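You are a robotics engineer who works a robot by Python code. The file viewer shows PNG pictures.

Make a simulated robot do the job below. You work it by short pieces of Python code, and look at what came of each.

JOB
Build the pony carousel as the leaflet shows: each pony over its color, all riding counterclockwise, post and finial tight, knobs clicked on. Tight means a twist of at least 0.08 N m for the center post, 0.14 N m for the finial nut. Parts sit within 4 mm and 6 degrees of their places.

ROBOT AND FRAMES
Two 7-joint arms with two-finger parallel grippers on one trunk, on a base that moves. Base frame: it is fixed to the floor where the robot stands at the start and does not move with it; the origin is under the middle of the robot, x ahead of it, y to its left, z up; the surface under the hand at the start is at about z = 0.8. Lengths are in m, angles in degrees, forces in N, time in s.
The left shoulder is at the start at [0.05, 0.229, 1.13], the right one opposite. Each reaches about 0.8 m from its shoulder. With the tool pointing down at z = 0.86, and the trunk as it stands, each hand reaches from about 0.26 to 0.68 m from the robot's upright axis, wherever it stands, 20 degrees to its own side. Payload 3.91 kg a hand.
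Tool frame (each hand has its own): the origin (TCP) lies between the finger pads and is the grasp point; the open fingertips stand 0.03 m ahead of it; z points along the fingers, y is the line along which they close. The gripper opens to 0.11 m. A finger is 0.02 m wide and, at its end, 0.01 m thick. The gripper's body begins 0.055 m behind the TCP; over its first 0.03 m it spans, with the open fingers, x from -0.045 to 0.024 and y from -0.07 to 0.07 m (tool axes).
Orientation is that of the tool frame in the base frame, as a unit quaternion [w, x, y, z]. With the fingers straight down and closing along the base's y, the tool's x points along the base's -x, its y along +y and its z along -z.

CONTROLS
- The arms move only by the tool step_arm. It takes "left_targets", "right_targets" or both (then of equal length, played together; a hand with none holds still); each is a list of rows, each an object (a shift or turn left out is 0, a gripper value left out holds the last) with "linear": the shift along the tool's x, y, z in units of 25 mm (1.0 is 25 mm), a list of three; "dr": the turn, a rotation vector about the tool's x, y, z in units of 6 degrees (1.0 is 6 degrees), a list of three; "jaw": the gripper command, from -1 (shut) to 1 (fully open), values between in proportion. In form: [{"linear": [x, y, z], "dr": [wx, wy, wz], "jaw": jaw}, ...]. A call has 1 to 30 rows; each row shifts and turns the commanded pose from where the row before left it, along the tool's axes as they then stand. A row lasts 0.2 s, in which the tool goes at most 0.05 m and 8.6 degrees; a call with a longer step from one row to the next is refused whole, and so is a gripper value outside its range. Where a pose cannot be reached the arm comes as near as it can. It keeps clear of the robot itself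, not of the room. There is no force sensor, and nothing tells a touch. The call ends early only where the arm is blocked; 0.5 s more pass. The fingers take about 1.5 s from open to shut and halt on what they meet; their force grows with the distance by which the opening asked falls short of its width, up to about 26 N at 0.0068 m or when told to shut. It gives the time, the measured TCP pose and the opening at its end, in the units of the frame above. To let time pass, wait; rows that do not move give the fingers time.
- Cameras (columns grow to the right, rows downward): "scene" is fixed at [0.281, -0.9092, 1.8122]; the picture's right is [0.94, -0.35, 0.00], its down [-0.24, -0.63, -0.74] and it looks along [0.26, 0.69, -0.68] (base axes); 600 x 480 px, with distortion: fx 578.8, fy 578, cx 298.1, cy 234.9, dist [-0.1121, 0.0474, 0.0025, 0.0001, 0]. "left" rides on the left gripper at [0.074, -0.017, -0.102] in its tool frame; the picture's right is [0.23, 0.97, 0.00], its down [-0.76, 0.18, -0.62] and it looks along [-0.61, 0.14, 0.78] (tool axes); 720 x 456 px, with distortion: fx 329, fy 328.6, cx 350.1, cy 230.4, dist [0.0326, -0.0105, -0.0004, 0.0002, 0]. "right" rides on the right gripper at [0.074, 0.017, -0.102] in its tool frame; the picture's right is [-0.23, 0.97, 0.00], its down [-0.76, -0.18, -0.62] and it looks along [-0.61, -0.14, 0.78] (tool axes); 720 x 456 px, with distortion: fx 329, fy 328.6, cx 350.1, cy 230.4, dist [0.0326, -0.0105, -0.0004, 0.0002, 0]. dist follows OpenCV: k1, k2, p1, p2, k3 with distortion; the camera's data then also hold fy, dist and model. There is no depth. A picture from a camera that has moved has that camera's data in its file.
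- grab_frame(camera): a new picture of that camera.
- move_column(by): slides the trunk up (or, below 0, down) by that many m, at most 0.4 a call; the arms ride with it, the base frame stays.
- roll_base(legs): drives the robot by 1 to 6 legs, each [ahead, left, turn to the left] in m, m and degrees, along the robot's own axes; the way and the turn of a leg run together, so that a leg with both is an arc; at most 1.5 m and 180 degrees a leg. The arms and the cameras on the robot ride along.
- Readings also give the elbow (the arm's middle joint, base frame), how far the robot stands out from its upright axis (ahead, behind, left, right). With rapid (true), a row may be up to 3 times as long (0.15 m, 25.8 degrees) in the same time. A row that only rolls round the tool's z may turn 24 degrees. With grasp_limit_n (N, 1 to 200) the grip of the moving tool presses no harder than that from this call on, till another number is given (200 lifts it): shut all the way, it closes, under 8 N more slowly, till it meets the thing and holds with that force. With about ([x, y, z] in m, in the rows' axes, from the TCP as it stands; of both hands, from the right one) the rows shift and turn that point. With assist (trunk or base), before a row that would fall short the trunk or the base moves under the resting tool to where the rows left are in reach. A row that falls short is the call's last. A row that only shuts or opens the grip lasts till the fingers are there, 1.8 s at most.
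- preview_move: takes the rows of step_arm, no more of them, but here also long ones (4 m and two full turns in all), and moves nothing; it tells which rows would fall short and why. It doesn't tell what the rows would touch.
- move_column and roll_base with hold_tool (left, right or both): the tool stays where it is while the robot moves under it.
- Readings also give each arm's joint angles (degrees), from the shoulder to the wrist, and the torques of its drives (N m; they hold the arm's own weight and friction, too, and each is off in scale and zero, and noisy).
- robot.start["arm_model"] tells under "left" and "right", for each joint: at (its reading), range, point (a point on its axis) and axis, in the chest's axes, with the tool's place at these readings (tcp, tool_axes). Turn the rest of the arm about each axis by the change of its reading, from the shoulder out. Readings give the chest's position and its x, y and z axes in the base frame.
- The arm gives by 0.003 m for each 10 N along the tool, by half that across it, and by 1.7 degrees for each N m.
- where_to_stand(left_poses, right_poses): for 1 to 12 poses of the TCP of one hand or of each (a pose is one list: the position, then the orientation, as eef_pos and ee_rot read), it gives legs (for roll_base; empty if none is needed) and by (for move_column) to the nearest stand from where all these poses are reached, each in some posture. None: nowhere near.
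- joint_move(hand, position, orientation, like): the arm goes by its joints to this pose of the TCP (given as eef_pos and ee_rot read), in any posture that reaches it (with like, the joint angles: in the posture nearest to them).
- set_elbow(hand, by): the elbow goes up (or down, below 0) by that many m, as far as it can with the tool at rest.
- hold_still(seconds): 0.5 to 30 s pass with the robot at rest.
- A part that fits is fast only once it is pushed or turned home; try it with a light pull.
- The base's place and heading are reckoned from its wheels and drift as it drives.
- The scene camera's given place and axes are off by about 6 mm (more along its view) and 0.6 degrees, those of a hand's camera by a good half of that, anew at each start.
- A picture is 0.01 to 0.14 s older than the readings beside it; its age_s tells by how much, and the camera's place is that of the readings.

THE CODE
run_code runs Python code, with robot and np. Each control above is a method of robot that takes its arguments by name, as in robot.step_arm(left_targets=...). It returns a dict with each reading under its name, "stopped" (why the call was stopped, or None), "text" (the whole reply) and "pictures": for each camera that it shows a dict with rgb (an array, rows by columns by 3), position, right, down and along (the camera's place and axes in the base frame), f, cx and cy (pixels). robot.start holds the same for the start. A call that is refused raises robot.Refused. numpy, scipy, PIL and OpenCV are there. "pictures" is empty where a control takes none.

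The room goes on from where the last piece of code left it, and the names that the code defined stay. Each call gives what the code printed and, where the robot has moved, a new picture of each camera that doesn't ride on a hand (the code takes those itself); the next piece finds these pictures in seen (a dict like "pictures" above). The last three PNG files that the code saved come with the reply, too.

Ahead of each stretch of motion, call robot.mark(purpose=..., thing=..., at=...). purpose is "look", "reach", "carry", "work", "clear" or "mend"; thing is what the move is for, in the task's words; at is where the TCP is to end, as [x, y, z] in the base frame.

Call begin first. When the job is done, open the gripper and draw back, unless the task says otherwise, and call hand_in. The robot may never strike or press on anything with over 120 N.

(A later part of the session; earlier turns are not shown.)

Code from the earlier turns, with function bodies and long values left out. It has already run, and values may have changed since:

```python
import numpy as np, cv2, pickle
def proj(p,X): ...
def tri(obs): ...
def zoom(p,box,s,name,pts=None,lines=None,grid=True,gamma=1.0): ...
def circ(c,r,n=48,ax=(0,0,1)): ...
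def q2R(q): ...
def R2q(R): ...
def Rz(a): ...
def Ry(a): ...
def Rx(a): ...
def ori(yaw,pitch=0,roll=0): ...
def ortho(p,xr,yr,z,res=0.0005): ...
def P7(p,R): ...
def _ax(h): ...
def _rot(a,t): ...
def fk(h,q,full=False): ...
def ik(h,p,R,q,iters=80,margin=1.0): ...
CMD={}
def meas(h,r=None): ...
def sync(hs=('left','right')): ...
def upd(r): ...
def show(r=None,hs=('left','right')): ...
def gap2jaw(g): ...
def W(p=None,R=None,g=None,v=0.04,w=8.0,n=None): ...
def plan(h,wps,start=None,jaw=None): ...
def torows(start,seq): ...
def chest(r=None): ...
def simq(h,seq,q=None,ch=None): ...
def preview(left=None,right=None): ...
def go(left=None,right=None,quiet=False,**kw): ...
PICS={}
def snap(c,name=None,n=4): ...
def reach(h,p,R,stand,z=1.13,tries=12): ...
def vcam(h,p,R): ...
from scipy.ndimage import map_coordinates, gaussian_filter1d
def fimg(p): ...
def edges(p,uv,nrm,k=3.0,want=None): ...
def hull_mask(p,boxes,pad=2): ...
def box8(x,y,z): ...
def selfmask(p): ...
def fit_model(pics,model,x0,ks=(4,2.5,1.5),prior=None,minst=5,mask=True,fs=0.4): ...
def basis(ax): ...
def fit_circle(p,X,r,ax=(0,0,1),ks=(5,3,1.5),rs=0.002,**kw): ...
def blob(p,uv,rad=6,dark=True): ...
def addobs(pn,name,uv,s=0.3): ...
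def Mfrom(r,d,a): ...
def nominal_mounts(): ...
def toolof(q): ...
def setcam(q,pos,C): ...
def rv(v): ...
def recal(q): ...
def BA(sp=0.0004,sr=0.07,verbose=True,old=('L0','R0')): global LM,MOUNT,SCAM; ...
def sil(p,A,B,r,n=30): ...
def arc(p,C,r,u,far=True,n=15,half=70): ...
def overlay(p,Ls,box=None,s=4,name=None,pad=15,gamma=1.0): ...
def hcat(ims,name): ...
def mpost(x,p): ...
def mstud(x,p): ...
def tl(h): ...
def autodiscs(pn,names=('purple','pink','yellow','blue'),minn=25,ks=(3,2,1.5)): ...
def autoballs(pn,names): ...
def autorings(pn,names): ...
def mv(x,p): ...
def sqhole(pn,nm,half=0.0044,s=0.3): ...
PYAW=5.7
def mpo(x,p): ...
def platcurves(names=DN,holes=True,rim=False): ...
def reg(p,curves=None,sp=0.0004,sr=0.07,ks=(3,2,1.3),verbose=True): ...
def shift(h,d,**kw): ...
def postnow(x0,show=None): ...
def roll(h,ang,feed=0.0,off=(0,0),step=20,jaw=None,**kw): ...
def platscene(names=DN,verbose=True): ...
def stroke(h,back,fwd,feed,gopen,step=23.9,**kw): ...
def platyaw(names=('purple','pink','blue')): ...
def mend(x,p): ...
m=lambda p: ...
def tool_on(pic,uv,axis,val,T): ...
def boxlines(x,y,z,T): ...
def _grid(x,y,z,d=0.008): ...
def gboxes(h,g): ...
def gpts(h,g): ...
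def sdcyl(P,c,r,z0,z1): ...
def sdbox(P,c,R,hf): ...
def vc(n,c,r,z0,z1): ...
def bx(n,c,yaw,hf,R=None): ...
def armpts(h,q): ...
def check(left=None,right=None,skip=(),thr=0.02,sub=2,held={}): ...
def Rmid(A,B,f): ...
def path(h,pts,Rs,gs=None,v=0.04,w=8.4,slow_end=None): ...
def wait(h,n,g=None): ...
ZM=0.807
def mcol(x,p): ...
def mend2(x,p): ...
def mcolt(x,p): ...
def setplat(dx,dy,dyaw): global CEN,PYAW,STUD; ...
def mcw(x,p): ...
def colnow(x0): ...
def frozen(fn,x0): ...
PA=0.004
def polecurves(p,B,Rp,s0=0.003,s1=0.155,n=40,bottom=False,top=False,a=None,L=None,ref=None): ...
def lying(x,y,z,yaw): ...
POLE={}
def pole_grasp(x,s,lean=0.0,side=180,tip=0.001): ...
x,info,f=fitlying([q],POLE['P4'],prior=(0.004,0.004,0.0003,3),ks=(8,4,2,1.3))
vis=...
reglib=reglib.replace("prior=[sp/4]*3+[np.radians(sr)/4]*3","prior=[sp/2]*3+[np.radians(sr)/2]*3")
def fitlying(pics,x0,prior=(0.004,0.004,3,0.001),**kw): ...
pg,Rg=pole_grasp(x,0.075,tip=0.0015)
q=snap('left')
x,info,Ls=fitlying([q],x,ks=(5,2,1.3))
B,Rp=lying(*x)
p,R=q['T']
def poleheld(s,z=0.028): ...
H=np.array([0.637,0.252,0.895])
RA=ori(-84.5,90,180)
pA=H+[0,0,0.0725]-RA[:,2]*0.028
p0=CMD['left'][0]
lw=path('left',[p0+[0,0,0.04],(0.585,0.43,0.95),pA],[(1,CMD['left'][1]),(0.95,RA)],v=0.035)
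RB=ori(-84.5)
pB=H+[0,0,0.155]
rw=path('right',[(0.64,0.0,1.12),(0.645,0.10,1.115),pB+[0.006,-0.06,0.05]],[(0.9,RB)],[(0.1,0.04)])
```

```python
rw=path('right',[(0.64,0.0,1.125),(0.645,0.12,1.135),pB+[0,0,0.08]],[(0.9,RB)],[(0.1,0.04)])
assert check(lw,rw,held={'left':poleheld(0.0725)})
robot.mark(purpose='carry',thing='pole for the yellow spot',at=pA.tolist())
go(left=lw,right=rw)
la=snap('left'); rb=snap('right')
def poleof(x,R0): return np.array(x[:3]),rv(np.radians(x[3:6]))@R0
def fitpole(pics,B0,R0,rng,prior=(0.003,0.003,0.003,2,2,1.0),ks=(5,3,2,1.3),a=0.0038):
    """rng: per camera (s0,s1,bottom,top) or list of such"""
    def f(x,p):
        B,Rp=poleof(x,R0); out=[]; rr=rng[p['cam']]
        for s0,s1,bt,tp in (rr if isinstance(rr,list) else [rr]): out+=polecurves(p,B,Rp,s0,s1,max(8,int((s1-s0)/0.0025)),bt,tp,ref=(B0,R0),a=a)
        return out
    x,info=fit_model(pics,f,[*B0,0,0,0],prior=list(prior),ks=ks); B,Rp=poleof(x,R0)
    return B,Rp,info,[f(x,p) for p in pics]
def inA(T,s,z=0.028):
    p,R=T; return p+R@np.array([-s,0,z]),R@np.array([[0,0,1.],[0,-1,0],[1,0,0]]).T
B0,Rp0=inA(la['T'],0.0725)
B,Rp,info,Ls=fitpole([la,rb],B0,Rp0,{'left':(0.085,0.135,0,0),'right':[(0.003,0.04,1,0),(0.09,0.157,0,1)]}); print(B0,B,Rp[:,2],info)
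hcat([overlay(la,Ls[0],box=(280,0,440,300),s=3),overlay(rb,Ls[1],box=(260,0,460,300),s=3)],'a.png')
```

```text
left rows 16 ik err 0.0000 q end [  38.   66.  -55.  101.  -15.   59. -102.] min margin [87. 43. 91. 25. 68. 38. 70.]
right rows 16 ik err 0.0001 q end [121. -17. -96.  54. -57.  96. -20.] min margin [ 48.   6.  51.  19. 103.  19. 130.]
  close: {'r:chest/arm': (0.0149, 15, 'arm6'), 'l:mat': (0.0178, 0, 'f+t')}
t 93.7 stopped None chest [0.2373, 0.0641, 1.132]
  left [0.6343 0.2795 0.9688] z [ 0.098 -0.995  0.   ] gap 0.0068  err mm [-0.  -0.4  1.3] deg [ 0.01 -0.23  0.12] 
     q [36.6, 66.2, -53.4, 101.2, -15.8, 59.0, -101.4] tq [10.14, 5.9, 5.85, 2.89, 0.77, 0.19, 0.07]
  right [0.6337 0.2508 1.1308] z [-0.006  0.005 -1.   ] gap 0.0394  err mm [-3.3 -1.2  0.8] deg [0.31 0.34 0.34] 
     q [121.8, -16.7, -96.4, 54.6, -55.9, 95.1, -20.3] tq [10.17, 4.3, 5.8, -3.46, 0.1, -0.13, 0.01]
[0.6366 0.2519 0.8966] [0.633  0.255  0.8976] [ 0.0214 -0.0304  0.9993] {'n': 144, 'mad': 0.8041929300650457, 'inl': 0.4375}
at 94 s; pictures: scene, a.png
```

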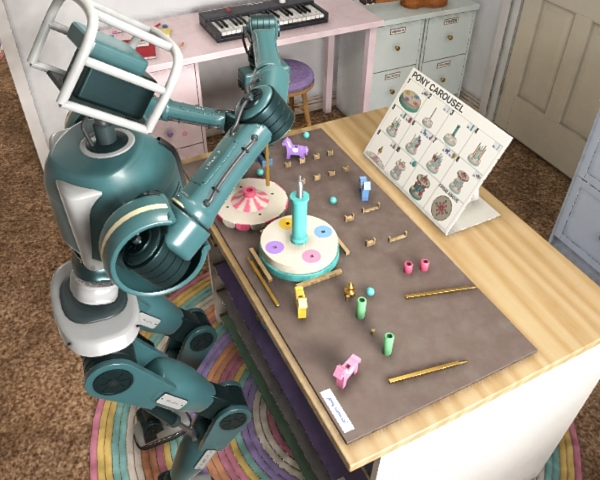

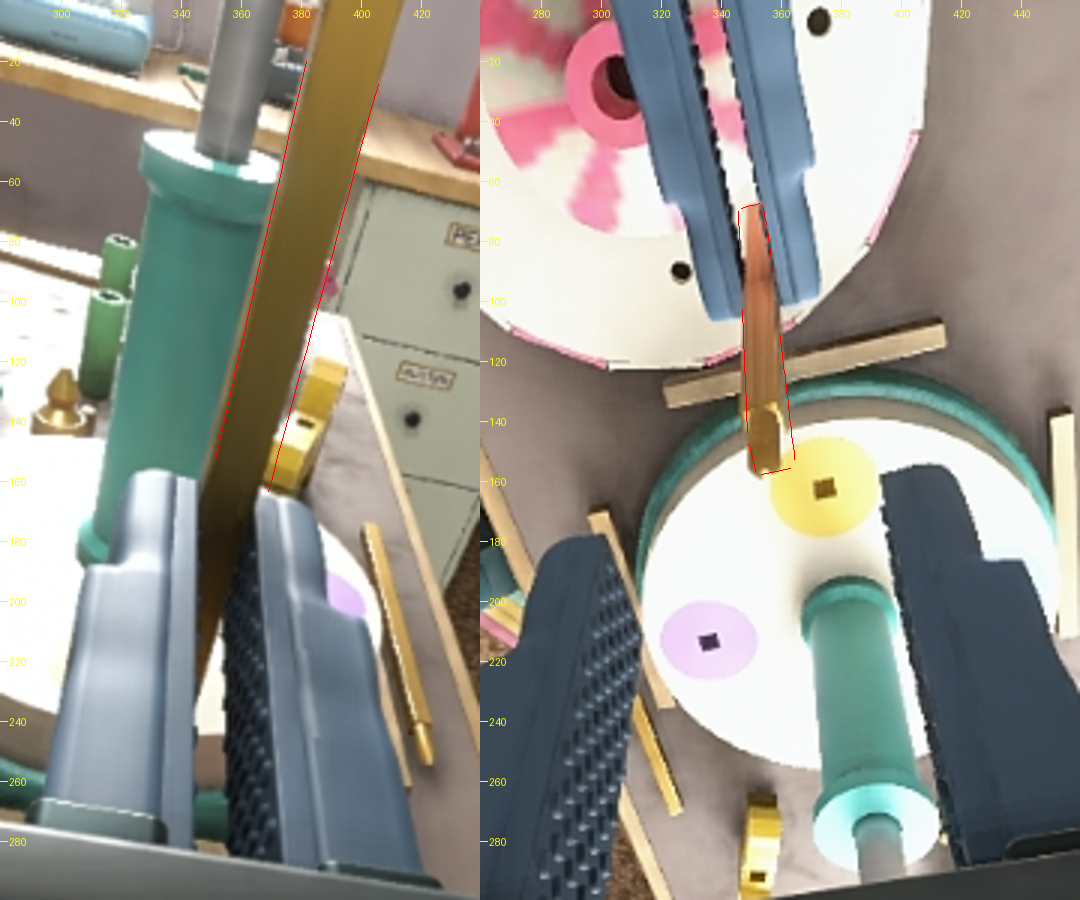

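```python
reg(rb,platcurves(('purple','yellow')))
def polewire(p,B,Rp): return polecurves(p,B,Rp,0,0.16,20,True,True)+[circ(B+Rp[:,2]*0.177,0.003,12,Rp[:,2])]
hcat([overlay(la,polewire(la,B0,Rp0),box=(330,0,430,170),s=5),overlay(rb,polewire(rb,B0,Rp0),box=(325,55,385,170),s=8),zoom(rb,(325,55,385,170),8,None)],'a.png')
```

```text
reg right [ 0.06 -0.4   0.2 ] [-0.1  -0.01  0.01] 173 0.12 0.98
at 94 s; pictures: a.png
```

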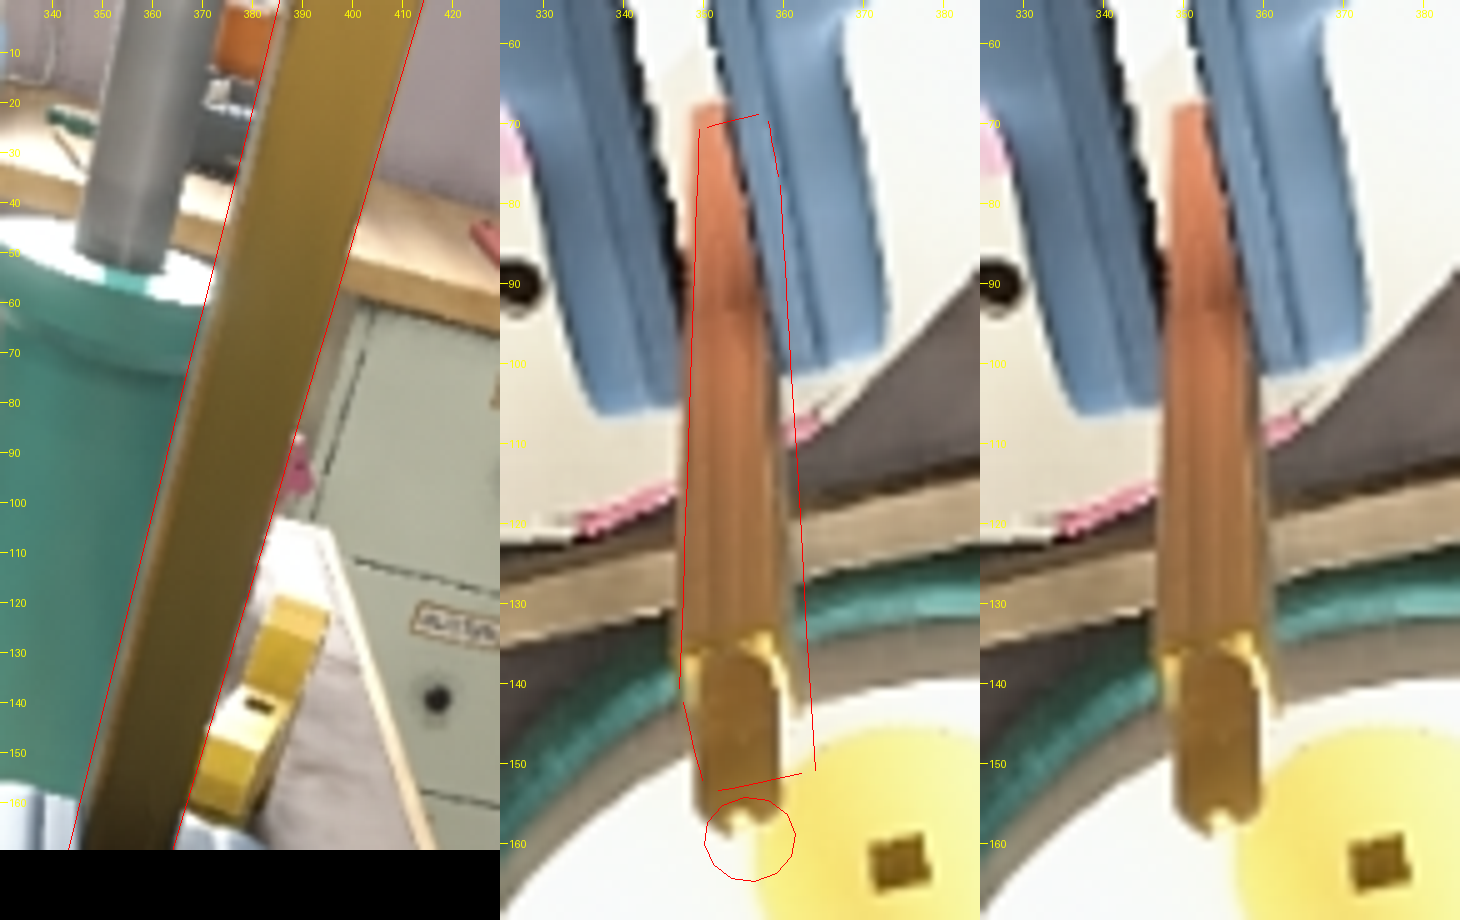

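```python
B0=B0+[-0.001,0.0022,0]
B,Rp,info,Ls=fitpole([la,rb],B0,Rp0,{'left':(0.085,0.135,0,0),'right':[(0.003,0.02,1,0),(0.09,0.157,0,0)]},prior=(0.002,0.002,0.001,1,1,0.5),ks=(2.5,2,1.3)); print(B0,B,Rp[:,2],info)
CMD['right']=rb['T']; pB=B+Rp[:,2]*0.155
robot.mark(purpose='reach',thing='pole (take it over by its top)',at=pB.tolist())
go(right=[W(pB+[0,0,0.04],RB,v=0.03),W(pB,RB,g=0.03,v=0.02)])
la=snap('left'); rb=snap('right'); reg(rb,platcurves(('purple','yellow')))
B,Rp,info,Ls=fitpole([la,rb],B,Rp,{'left':(0.085,0.12,0,0),'right':[(0.003,0.02,1,0),(0.09,0.157,0,0)]},prior=(0.002,0.002,0.001,1,1,0.5),ks=(4,2,1.3)); print(B,Rp[:,2],info)
p,R=rb['T']; print('in B',R.T@(B+Rp[:,2]*0.145-p),R.T@Rp[:,2])
hcat([overlay(la,Ls[0],box=(280,0,460,200),s=4),overlay(rb,polewire(rb,B,Rp),box=(280,60,420,300),s=4)],'a.png')
```

```text
[0.6356 0.2541 0.8966] [0.6361 0.2545 0.8966] [-0.0043 -0.0057  1.    ] {'n': 118, 'mad': 0.3277448770539604, 'inl': 0.6779661016949152}
t 94.8 stopped None chest [0.2386, 0.0653, 1.1309]
  right [0.6386 0.2523 1.0521] z [ 0.003  0.003 -1.   ] gap 0.0299  err mm [ 3.2 -1.3  0.5] deg [ 0.17 -0.15 -0.07] 
     q [116.3, -15.4, -102.6, 63.0, -58.6, 85.2, -16.8] tq [9.94, 4.63, 6.27, -3.47, -0.04, -0.08, 0.06]
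reg right [-0.23 -0.6   0.34] [-0.13  0.03 -0.02] 132 0.2 0.82
[0.6357 0.2538 0.8967] [ 0.0014 -0.0021  1.    ] {'n': 102, 'mad': 0.24800285606086397, 'inl': 0.7058823529411765}
in B [ 0.0012 -0.0017  0.0112] [-0.0021  0.002  -1.    ]
at 95 s; pictures: scene, a.png
```

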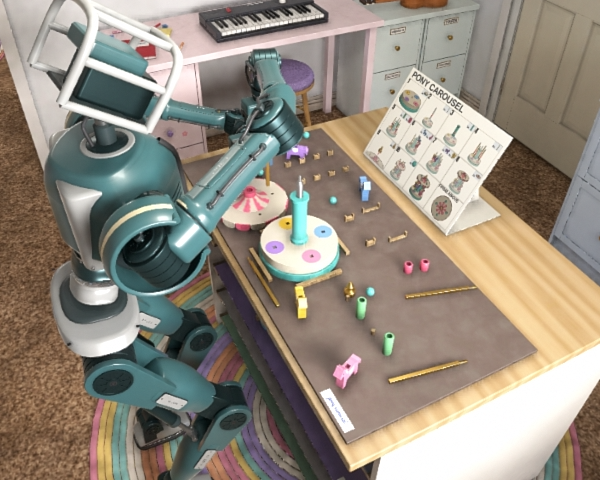

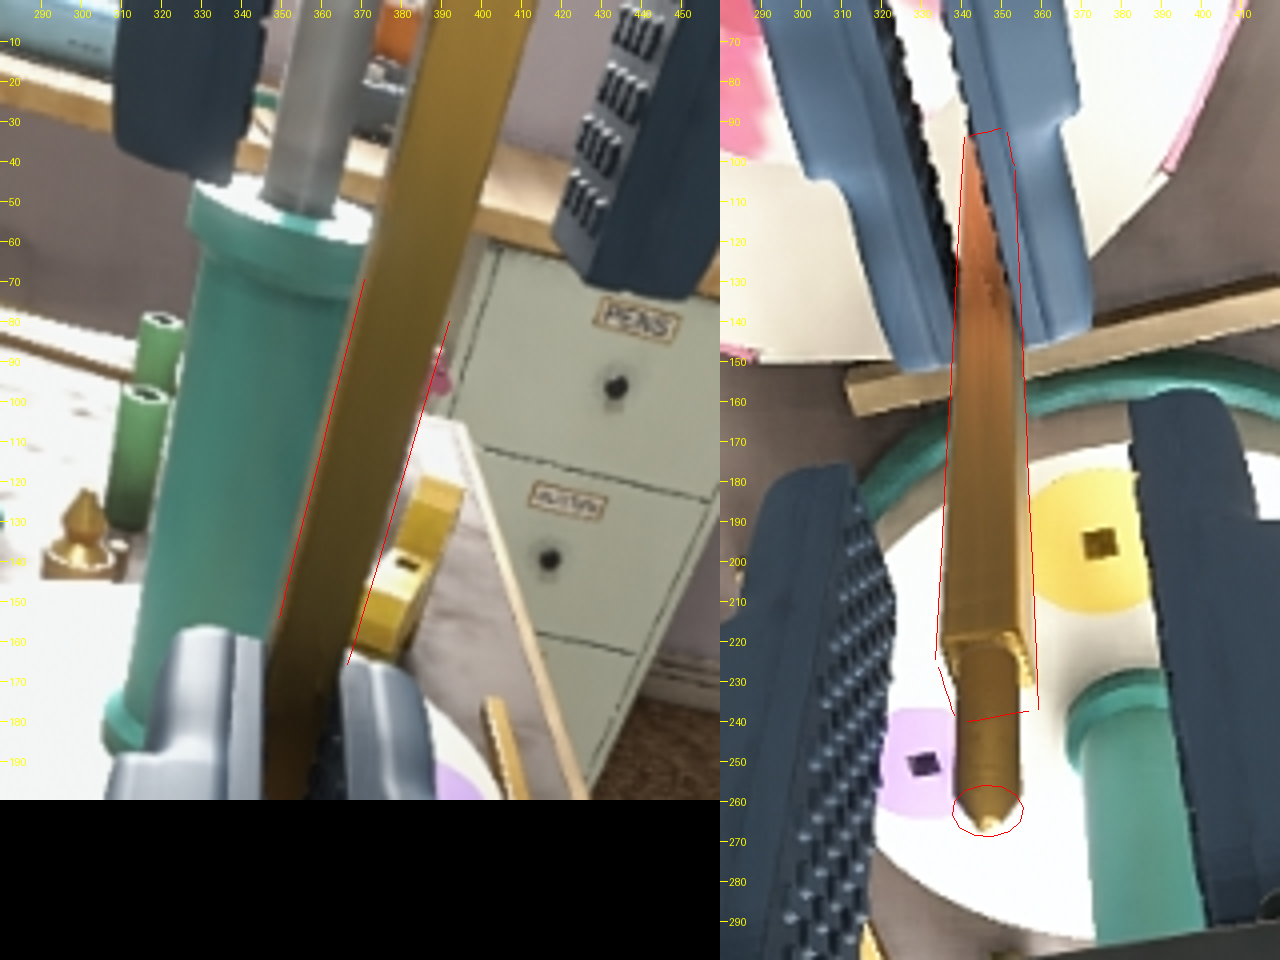

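```python
def takeover(hB,hA,rb,d):
    CMD[hB]=rb['T']; p,R=rb['T']
    go(**{hB:[W(p+R@np.array([d[0]*0.7,d[1]*0.8,0]),R,g=0.016)]},quiet=True); r=go(**{hB:[W(g=0.0)]},quiet=True)
    g=r[hB+'_finger_gap']; print('gap',g); assert 0.005<g<0.0085
    go(**{hA:[W(g=0.075)]},quiet=True)
takeover('right','left',rb,(0.0012,-0.0017))
def inB(T,s): 
    p,R=T; return p+R@np.array([0,0,s]),R@np.diag([1.,-1,-1])
hole=LM['yellow']; tl('right')
tgt=hole+[0,0,0.010+0.156]; RB=ori(PYAW-90)
robot.mark(purpose='carry',thing='pole for the yellow spot',at=tgt.tolist())
rw=path('right',[(CMD['right'][0]+tgt)/2+[0,0,0.008],tgt],[(1.0,RB)],v=0.025)
assert check(right=rw,held={'right':np.c_[np.zeros((20,2)),np.linspace(0,0.156,20)]},skip=('platform',))
go(right=rw)
la=snap('left'); rb=snap('right'); reg(rb,platcurves(('purple','yellow'))); reg(la,platcurves(('yellow','purple','blue')))
B0,Rp0=inB(rb['T'],0.156)
RNG={'left':(0.002,0.115,1,0),'right':(0.002,0.115,1,0)}
B,Rp,info,Ls=fitpole([la,rb],B0,Rp0,RNG,prior=(0.002,0.002,0.002,1,1,0.5),ks=(3,2,1.3),a=0.0037); print(B0,B,Rp[:,2],info,'rel hole',(B-hole)*1e3)
hcat([overlay(la,Ls[0]+platcurves(('yellow',)),box=(290,130,400,260),s=7),overlay(rb,Ls[1]+platcurves(('yellow',)),box=(300,40,400,170),s=7)],'a.png')
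```

```text
gap 0.0073
right rows 5 ik err 0.0000 q end [ 117.    6. -107.   90.  -63.   78.  -14.] min margin [ 53.  12.  40.  54. 101.  31. 157.]
  close: {'r:chest/arm': (0.0353, 0, 'arm5')}
t 98.9 stopped None chest [0.2384, 0.0656, 1.1309]
  right [0.6506 0.1364 1.0187] z [ 0.    -0.003 -1.   ] gap 0.0072  err mm [ 1.8 -1.4 -1.4] deg [-0.16 -0.01  0.2 ] 
     q [115.9, 6.2, -106.2, 89.5, -63.7, 78.6, -14.2] tq [11.37, 1.44, 7.04, -3.73, 0.06, -0.02, 0.09]
reg right [-0.01 -0.68 -0.01] [-0.08 -0.01 -0.01] 155 0.16 0.99
reg left [-0.11 -0.12  0.01] [-0.    0.01 -0.01] 184 0.14 0.97
[0.6498 0.1358 0.8637] [0.6495 0.1385 0.8609] [-0.0001 -0.0219  0.9998] {'n': 197, 'mad': 0.4203634375623044, 'inl': 0.8223350253807107} rel hole [0.7104 0.7094 6.7971]
at 99 s; pictures: scene, a.png
```

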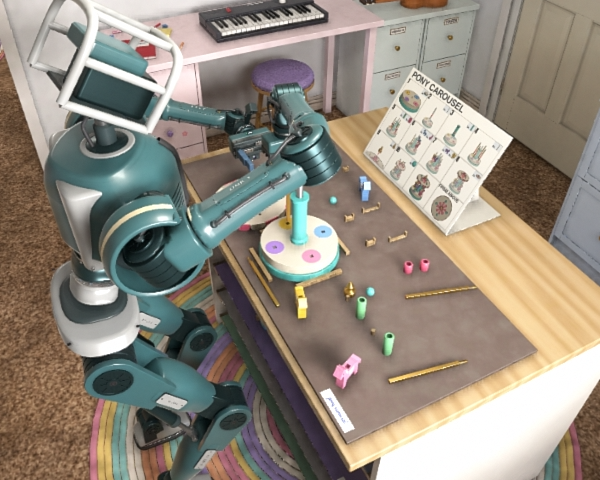

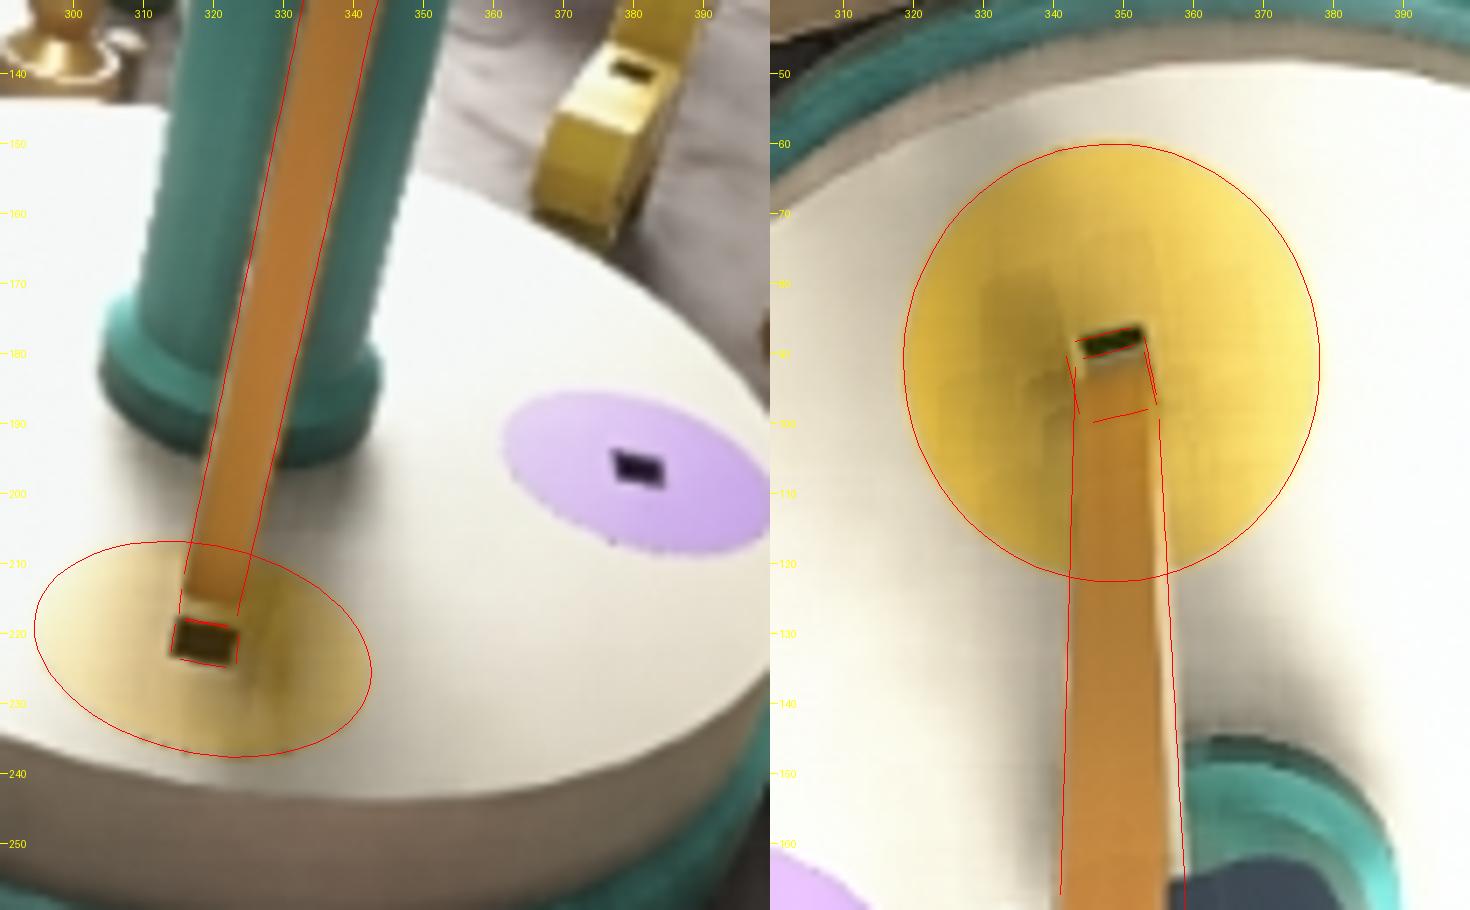

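```python
pm=r'''
def firstedge(I,uv,n,s0,s1,frac=0.35,minst=6):
    s=np.arange(s0-1,s1+1.01,0.125); pts=uv[None]+s[:,None]*n[None]
    v=np.stack([map_coordinates(I[...,c],[pts[:,1],pts[:,0]],order=3,mode='nearest',prefilter=False) for c in range(3)],-1)
    g=np.linalg.norm(np.gradient(v,axis=0),axis=1)*8; g[:6]=0; thr=max(minst,frac*g.max())
    for i in range(8,len(s)-8):
        if g[i]>=thr and g[i]>=g[i-1] and g[i]>=g[i+1]:
            return s[i]+0.125*0.5*(g[i-1]-g[i+1])/(g[i-1]-2*g[i]+g[i+1]-1e-9)
    return np.nan
def frontmid(p,B,Rp,iters=3,frac=0.25):
    """image of the middle of the bottom edge of the pole's face that looks at the camera"""
    I=p['rgb'].astype(np.float32); c=Rp.T@(p['position']-B); k=0 if abs(c[0])>abs(c[1]) else 1; n=Rp[:,k]*np.sign(c[k]); t=Rp[:,1-k]; F=B+n*PA
    a=proj(p,F); d=proj(p,F+Rp[:,2]*0.01)-a; d/=np.linalg.norm(d); e=proj(p,F+t*0.0036)-a; hw=np.linalg.norm(e); e/=hw
    for it in range(iters):
        offs=[];ws=[];ss=[]
        for s in np.arange(3,11,0.7)+(4 if it==0 else 0):
            u=a+d*s; l=firstedge(I,u,-e,hw*0.3,hw+3.5,frac); r=firstedge(I,u,e,hw*0.3,hw+3.5,frac)
            if np.isfinite(l+r): offs.append((r-l)/2); ws.append(l+r)
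        a=a+e*np.median(offs)
        b=[firstedge(I,a+e*hw*f,-d,-4.5 if it==0 else -2.5,4,frac) for f in (-.4,-.2,0,.2,.4)]
        a=a-d*np.nanmedian(b)
    return a,n,dict(w=round(float(np.median(ws)/hw*3.6),2),sd=round(float(np.std(offs)),2),sb=round(float(np.nanstd(b)),2))
def polebottom(pics,B0,Rp,hole,name=None):
    M=[frontmid(p,B0,Rp) for p in pics]
    from scipy.optimize import least_squares
    o=least_squares(lambda B:np.concatenate([proj(p,B+m[1]*PA)-m[0] for p,m in zip(pics,M)]),B0,x_scale=1e-3); B=o.x
    print('bottom rel hole mm',((B-hole)*1e3).round(2),'res px',o.fun.round(2),[m[2] for m in M])
    if name:
        hcat([zoom(p,(m[0][0]-16,m[0][1]-16,m[0][0]+16,m[0][1]+16),14,None,pts=m[0],grid=False,lines=[proj(p,hole+np.array([[1,1,0],[1,-1,0],[-1,-1,0],[-1,1,0],[1,1,0]])*0.0044@Rz(PYAW).T)]) for p,m in zip(pics,M)],name)
    return B
'''
open('pm.py','w').write(pm); exec(pm)
B=polebottom([la,rb],B0,Rp0,hole,'a.png'); p,R=rb['T']; INB=R.T@(B-p); print('in hand',INB, 'yaw',np.degrees(np.arctan2(R[1,1],R[0,1]))%90,PYAW)
```

```text
<string>:21: RuntimeWarning: All-NaN slice encountered
numpy/_core/fromnumeric.py:3860: RuntimeWarning: Mean of empty slice.
  return _methods._mean(a, axis=axis, dtype=dtype,
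numpy/_core/_methods.py:144: RuntimeWarning: invalid value encountered in scalar divide
  ret = ret.dtype.type(ret / rcount)
numpy/_core/_methods.py:222: RuntimeWarning: Degrees of freedom <= 0 for slice
  ret = _var(a, axis=axis, dtype=dtype, out=out, ddof=ddof,
numpy/_core/_methods.py:180: RuntimeWarning: invalid value encountered in divide
  arrmean = um.true_divide(arrmean, div, out=arrmean,
numpy/_core/_methods.py:214: RuntimeWarning: invalid value encountered in scalar divide
  ret = ret.dtype.type(ret / rcount)
numpy/lib/_nanfunctions_impl.py:2015: RuntimeWarning: Degrees of freedom <= 0 for slice.
  var = nanvar(a, axis=axis, dtype=dtype, out=out, ddof=ddof,
Traceback (most recent call last):
  File "code65", line 34, in <module>
    B=polebottom([la,rb],B0,Rp0,hole,'a.png'); p,R=rb['T']; INB=R.T@(B-p); print('in hand',INB, 'yaw',np.degrees(np.arctan2(R[1,1],R[0,1]))%90,PYAW)
ValueError: Residuals are not finite in the initial point.
at 99 s; pictures: none, as the robot has not moved
```

```python
import warnings; warnings.filterwarnings('ignore')
print(proj(la,B0+[0,0.004,0]),proj(rb,B0+[0,0.004,0]), tri([(la,(319.3,215.3)),(rb,(348.7,92.4))]))
pm=pm.replace("-4.5 if it==0 else -2.5,4,frac)","-5 if it==0 else -2.5,8 if it==0 else 3,frac*(0.6 if it==0 else 1))").replace("g[:6]=0; thr=max(minst,frac*g.max())","g[:6]=0; thr=max(minst,frac*min(g[:-8].max(),60))")
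open('pm.py','w').write(pm); exec(pm)
B=polebottom([la,rb],B0,Rp0,hole,'a.png'); p,R=rb['T']; INB=R.T@(B-p); print('in hand',INB, 'yaw',np.degrees(np.arctan2(R[1,1],R[0,1]))%90,PYAW)
```

```text
[319.2775 214.4539] [349.3655  94.1666] (array([0.6495, 0.1412, 0.8638]), [array([0., 0.]), array([ 0.1, -0. ])])
bottom rel hole mm [ 1.1   1.54 11.04] res px [-0.22 -0.03 -0.18  0.04] [{'w': 8.2, 'sd': 0.11, 'sb': 0.07}, {'w': 7.43, 'sd': 0.47, 'sb': 0.14}]
in hand [0.0035 0.0004 0.1546] yaw 5.441794835222744 5.23
at 99 s; pictures: a.png
```

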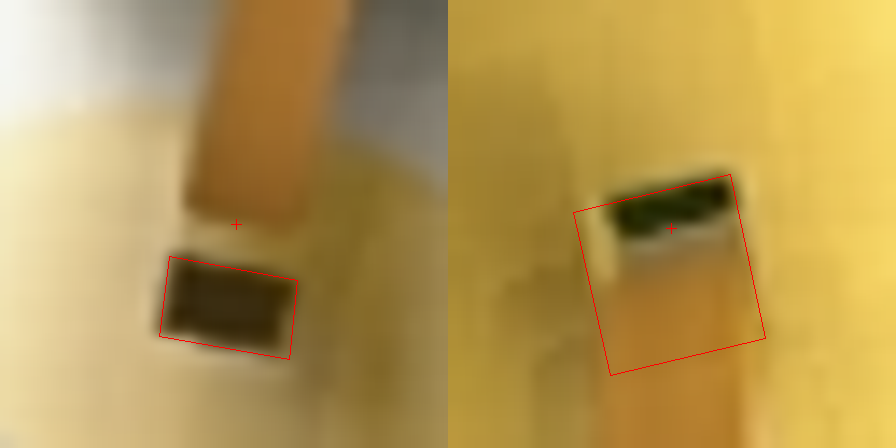

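```python
for v in range(86,98): print(v,[tuple(int(c) for c in rb['rgb'][v,u]) for u in (346,349,351)])
for v in (97,100,104): print(v,[(u,int(rb['rgb'][v,u,1])) for u in range(341,358)])
for v in (209,212): print(v,[(u,int(la['rgb'][v,u,1])) for u in range(313,328)])
print([(v,int(la['rgb'][v,319,1])) for v in range(211,220)])
```

```text
86 [(179, 152, 71), (175, 154, 81), (146, 128, 62)]
87 [(134, 120, 53), (80, 74, 21), (46, 42, 0)]
88 [(55, 54, 5), (40, 44, 6), (44, 44, 6)]
89 [(40, 44, 3), (43, 43, 7), (76, 69, 29)]
90 [(50, 48, 6), (120, 109, 68), (141, 124, 77)]
91 [(128, 114, 67), (135, 112, 65), (140, 113, 60)]
92 [(132, 108, 55), (139, 107, 52), (151, 115, 53)]
93 [(138, 105, 45), (152, 112, 47), (160, 117, 46)]
94 [(150, 108, 41), (161, 115, 43), (168, 120, 44)]
95 [(160, 112, 41), (168, 119, 43), (174, 123, 44)]
96 [(165, 115, 41), (171, 120, 42), (177, 125, 44)]
97 [(168, 117, 41), (173, 121, 42), (177, 124, 42)]
97 [(341, 120), (342, 120), (343, 114), (344, 118), (345, 120), (346, 117), (347, 117), (348, 118), (349, 121), (350, 125), (351, 124), (352, 122), (353, 132), (354, 147), (355, 145), (356, 168), (357, 178)]
100 [(341, 120), (342, 121), (343, 114), (344, 122), (345, 122), (346, 120), (347, 119), (348, 122), (349, 126), (350, 130), (351, 130), (352, 132), (353, 133), (354, 152), (355, 157), (356, 176), (357, 182)]
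104 [(341, 133), (342, 136), (343, 128), (344, 125), (345, 127), (346, 124), (347, 122), (348, 124), (349, 125), (350, 127), (351, 127), (352, 125), (353, 125), (354, 160), (355, 181), (356, 180), (357, 188)]
209 [(313, 180), (314, 178), (315, 175), (316, 148), (317, 105), (318, 99), (319, 101), (320, 102), (321, 106), (322, 106), (323, 106), (324, 108), (325, 107), (326, 108), (327, 108)]
212 [(313, 186), (314, 188), (315, 184), (316, 125), (317, 91), (318, 91), (319, 93), (320, 96), (321, 97), (322, 98), (323, 98), (324, 100), (325, 101), (326, 103), (327, 104)]
[(211, 95), (212, 93), (213, 90), (214, 86), (215, 91), (216, 127), (217, 130), (218, 120), (219, 54)]
at 99 s; pictures: none, as the robot has not moved
```

```python
CMD['right']=rb['T']
go(right=[shift('right',[-0.0008,0.0033,-0.004])])
la=snap('left'); rb=snap('right'); reg(rb,platcurves(('purple','yellow'),holes=False)); reg(la,platcurves(('yellow','purple','blue'),holes=False))
p,R=rb['T']; B0=p+R@[0.002,0,0.1555]; print((B0-hole)*1e3)
B=polebottom([la,rb],B0,inB(rb['T'],0)[1],hole,'a.png'); print('in hand',R.T@(B-p))
```

```text
t 99.4 stopped None chest [0.2385, 0.0655, 1.1309]
  right [0.6487 0.1412 1.0163] z [ 0.002 -0.004 -1.   ] gap 0.0072  err mm [-0.3  1.2  0.6] deg [ 0.08 -0.1  -0.09] 
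     q [115.6, 5.5, -106.3, 89.1, -63.8, 78.4, -13.9] tq [10.68, 2.41, 6.7, -2.95, 0.04, -0.13, 0.1]
reg right [ 0.17 -1.19  0.36] [-0.18 -0.02  0.02] 90 0.14 1.0
reg left [-0.3  -0.04 -0.  ] [ 0.01  0.03 -0.04] 120 0.1 1.0
[0.13   2.9826 7.3857]
bottom rel hole mm [0.41 1.5  6.38] res px [ 0.38  0.05  0.3  -0.06] [{'w': 8.08, 'sd': 0.24, 'sb': 0.07}, {'w': 7.31, 'sd': 0.23, 'sb': 0.1}]
in hand [0.0005 0.0001 0.1565]
at 99 s; pictures: scene, a.png
```

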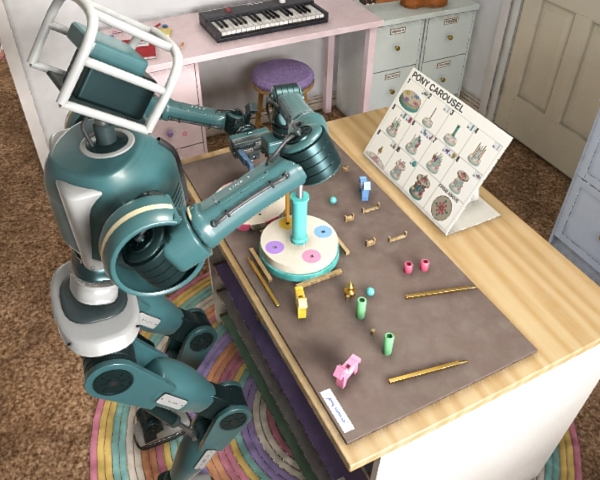

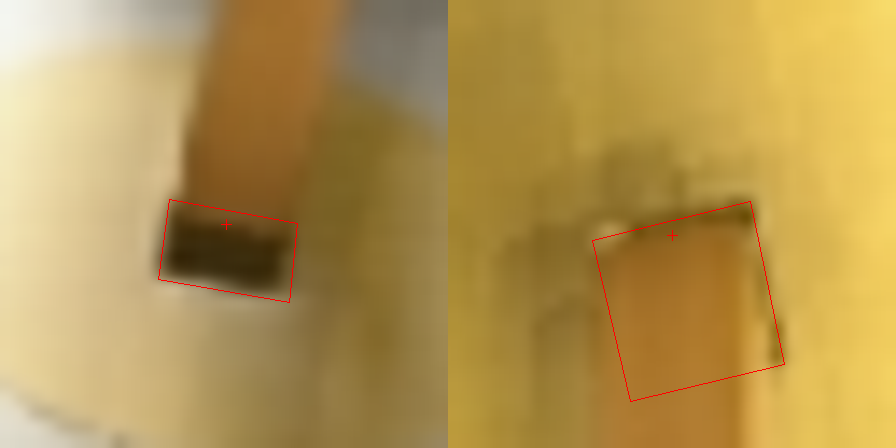

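```python
INB=np.array([0.0008,0.0001,0.1563])
def track(hB,hA,hole,INB,namesB,namesA,name=None):
    rb=snap(hB); la=snap(hA); reg(rb,platcurves(namesB,holes=False),sp=0.0007,sr=0.1,verbose=False); reg(la,platcurves(namesA,holes=False),sp=0.0007,sr=0.1,verbose=False)
    p,R=rb['T']; B=p+R@INB; Rp=inB(rb['T'],0)[1]; print('by own camera: rel hole mm',((B-hole)*1e3).round(2),'tilt',np.degrees(Rp[:2,2]).round(2))
    if name:
        sq=hole+np.array([[1,1,0],[1,-1,0],[-1,-1,0],[-1,1,0],[1,1,0]])*0.0044@Rz(PYAW).T; ims=[]
        for q in (la,rb):
            c=proj(q,hole); s0=max(0,hole[2]-B[2]); ims.append(zoom(q,(c[0]-18,c[1]-20,c[0]+18,c[1]+16),12,None,grid=False,lines=[proj(q,sq)]))
            ims.append(zoom(q,(c[0]-18,c[1]-20,c[0]+18,c[1]+16),12,None,grid=False,lines=[proj(q,L) for L in polecurves(q,B,Rp,s0,0.05,10,s0==0)]))
        hcat(ims,name)
    return B,rb,la
go(right=[shift('right',[-0.0005,-0.0021,-0.0043])],quiet=True)
B,rb,la=track('right','left',hole,INB,('purple','yellow'),('yellow','purple','blue'),'a.png')
```

```text
by own camera: rel hole mm [-0.29 -0.08  1.9 ] tilt [-0.07  0.33]
at 100 s; pictures: scene, a.png
```

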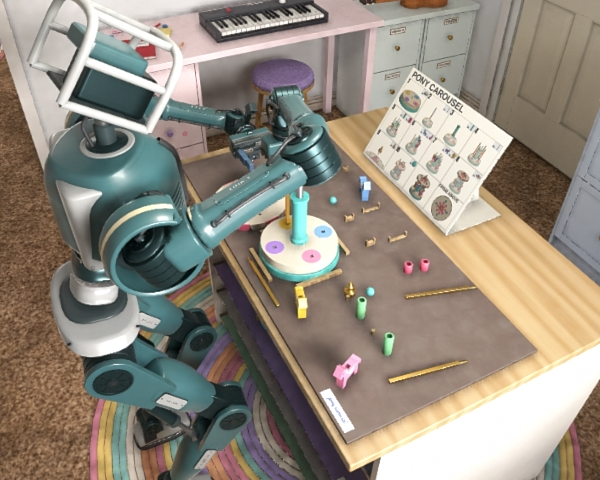

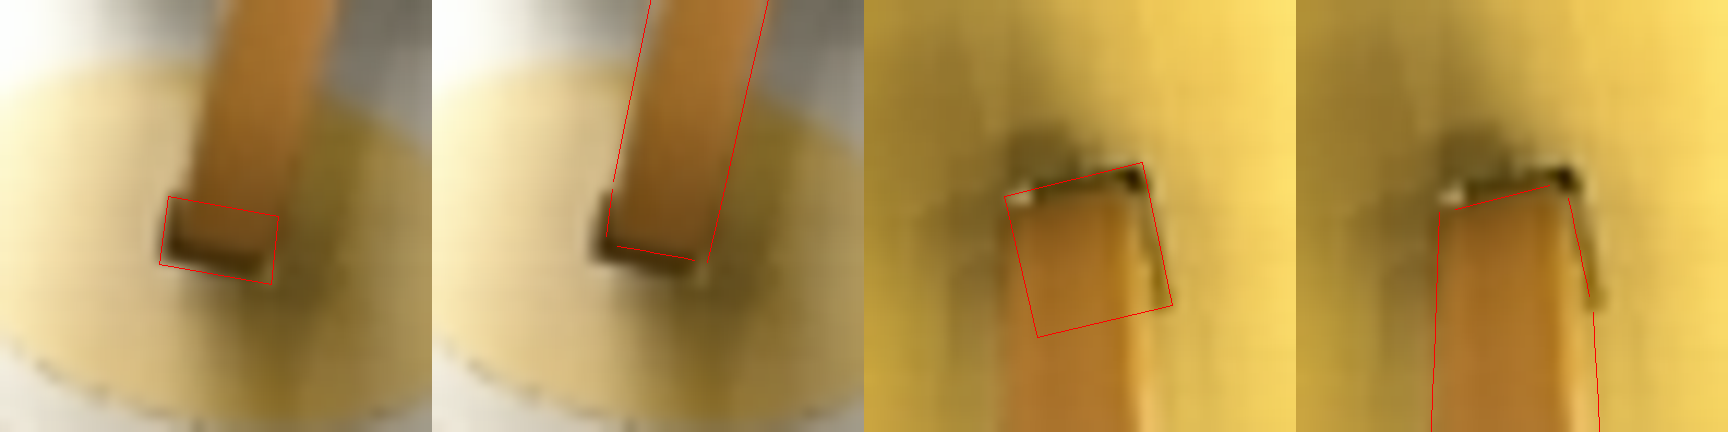

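```python
go(right=[shift('right',[0.0004,0.0001,-0.001]),shift('right',[0.0004,0.0001,-0.006],v=0.0025)])
B,rb,la=track('right','left',hole,INB,('purple','yellow'),('yellow','purple','blue'),'a.png')
```

```text
t 101.0 stopped None chest [0.2385, 0.0653, 1.1309]
  right [0.6484 0.1371 1.0054] z [ 0.004 -0.004 -1.   ] gap 0.0072  err mm [-0.5 -0.9 -0. ] deg [ 0.09 -0.26 -0.01] 
     q [114.7, 5.7, -107.0, 90.0, -64.9, 77.2, -13.4] tq [11.49, 2.07, 7.0, -2.62, 0.05, -0.06, 0.06]
by own camera: rel hole mm [ 0.14 -0.04 -4.6 ] tilt [-0.16  0.33]
at 101 s; pictures: scene, a.png
```

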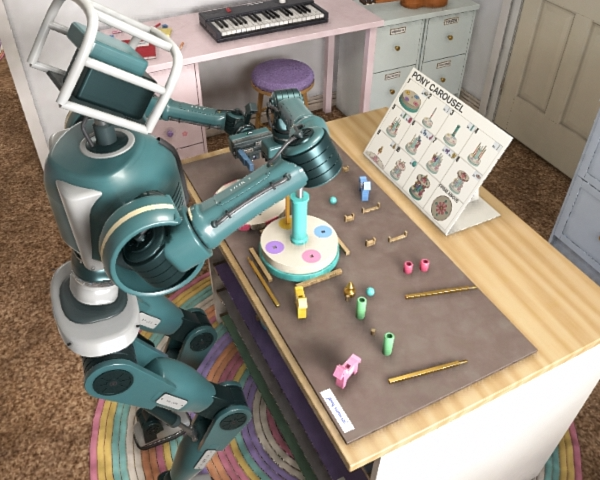

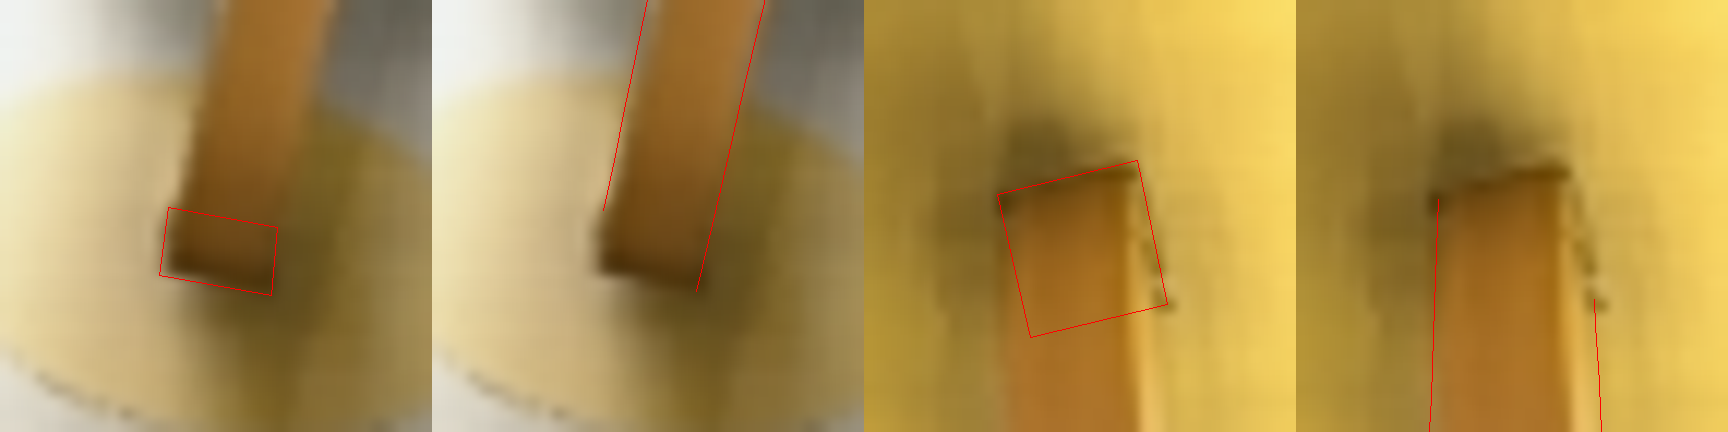

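```python
def tipv(q):
    """row of the held pole's tip in the holder's picture (to see slip)"""
    return zoom(q,(320,195,380,290),5,None)
before=tipv(rb)
robot.mark(purpose='work',thing='pole: press it home in the yellow hole',at=(CMD['right'][0]+[0,0,-0.024]).tolist())
go(right=[shift('right',[0,0,-0.018],v=0.006),shift('right',[0,0,-0.024],v=0.003)])
B,rb,la=track('right','left',hole,INB,('purple','yellow'),('yellow','purple','blue'))
hcat([before,tipv(rb),zoom(la,(270,0,420,260),2.5,None)],'a.png')
```

```text
t 102.2 stopped None chest [0.2374, 0.0654, 1.1293]
  right [0.6474 0.1398 0.9852] z [ 0.003 -0.008 -1.   ] gap 0.0072  err mm [-1.5  1.8  3.8] deg [-0.16 -0.19  0.07] 
     q [113.9, 4.7, -109.4, 90.1, -65.4, 74.7, -13.2] tq [7.67, 0.16, 5.54, -2.23, -0.07, -0.62, 0.0]
by own camera: rel hole mm [  0.24   0.05 -24.44] tilt [-0.18  0.64]
at 102 s; pictures: scene, a.png
```

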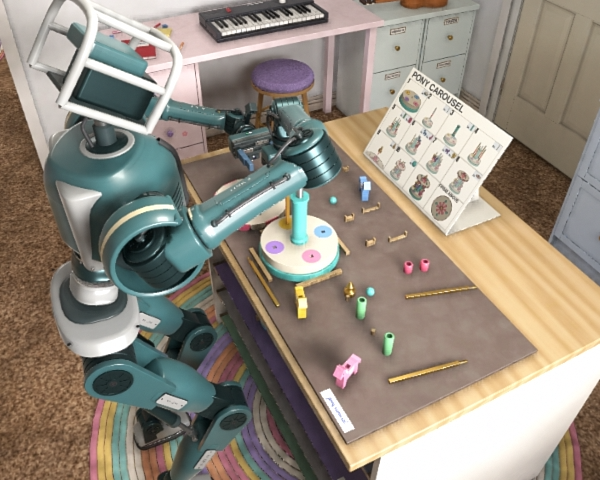

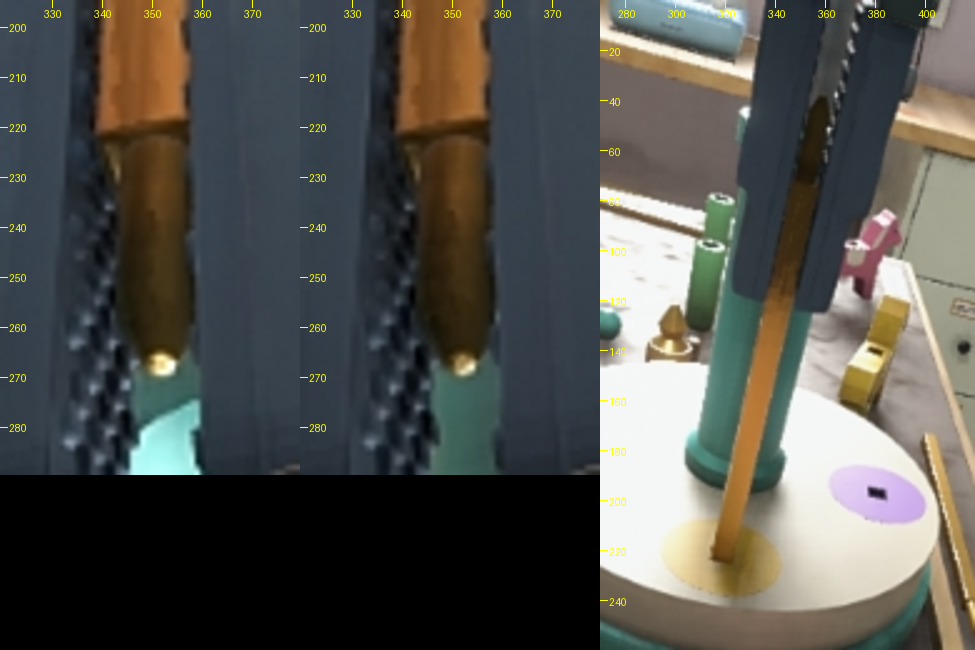

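```python
vc('pole_yellow',LM['yellow'],0.0057,0.85,1.012)
robot.mark(purpose='clear',thing='pole on the yellow spot',at=(CMD['right'][0]+[0,0,0.08]).tolist())
go(right=[shift('right',[0,0,0.003])],quiet=True); go(right=[W(g=0.03)],quiet=True)
tl('right'); tl('left')
POLE['P1']=np.array([0.546,-0.0803,0.8115,95.7])
pg,Rg=pole_grasp(POLE['P1'],0.062,tip=0.0015); p0=CMD['right'][0]
rw=path('right',[p0+[0,0,0.065],(0.60,0.12,1.075),(0.55,0.03,1.04),(0.54,-0.015,0.95),pg+[0,0,0.05]],[(1,CMD['right'][1]),(1.0,Rg)],[(0.4,0.026)])
ok=check(right=rw); print(robot.preview_move(right_targets=torows(CMD['right'],rw))['text'])
```

```text
right rows 11 ik err 0.0000 q end [ 112.   30. -123.  133.  -90.   61.    6.] min margin [ 44.  28.  24.  10.  74.  33. 156.]
  close: {'r:pole_yellow': (0.0075, 0, 'f-')}
every row is in reach
at 104 s; pictures: scene
```

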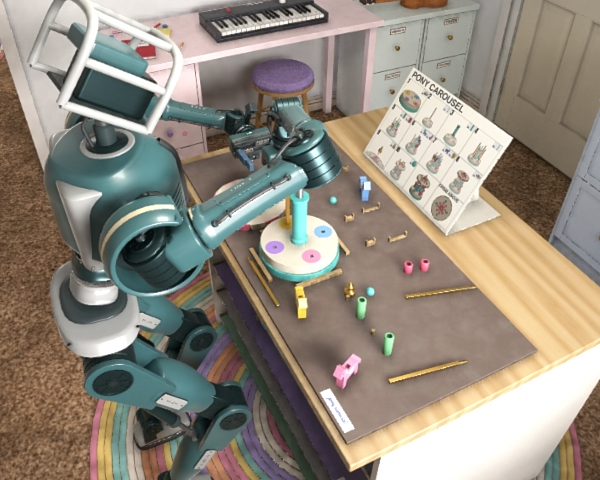

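```python
robot.mark(purpose='reach',thing='pole (front edge)',at=pg.tolist())
go(right=rw)
q=snap('right','R17'); x,info,Ls=fitlying([q],POLE['P1'],ks=(6,3,2,1.3)); print(x,info)
la=snap('left','L17'); reg(la,platcurves(('yellow','purple','blue'),holes=False))
hcat([overlay(q,Ls,box=(220,0,500,300),s=3),overlay(la,polewire(la,LM['yellow']-[0,0,0.0243],Rz(PYAW)),box=(290,20,400,240),s=4)],'a.png')
```

```text
t 106.6 stopped None chest [0.2362, 0.0654, 1.1304]
  right [ 0.537  -0.0187  0.8875] z [ 0.006  0.    -1.   ] gap 0.0261  err mm [-2.8 -0.1 -1. ] deg [ 0.02 -0.32 -0.11] 
     q [111.3, 30.4, -123.0, 134.0, -91.7, 62.0, 7.6] tq [8.18, 0.03, 5.87, -0.85, 0.05, 0.03, 0.06]
[ 0.5457 -0.0793  0.8115 95.9839] {'n': 79, 'mad': 0.15048378384293803, 'inl': 1.0, 'a': np.float64(0.0033)}
reg left [ 0.09 -0.1   0.13] [-0.02 -0.01  0.02] 120 0.12 0.99
at 107 s; pictures: scene, a.png
```

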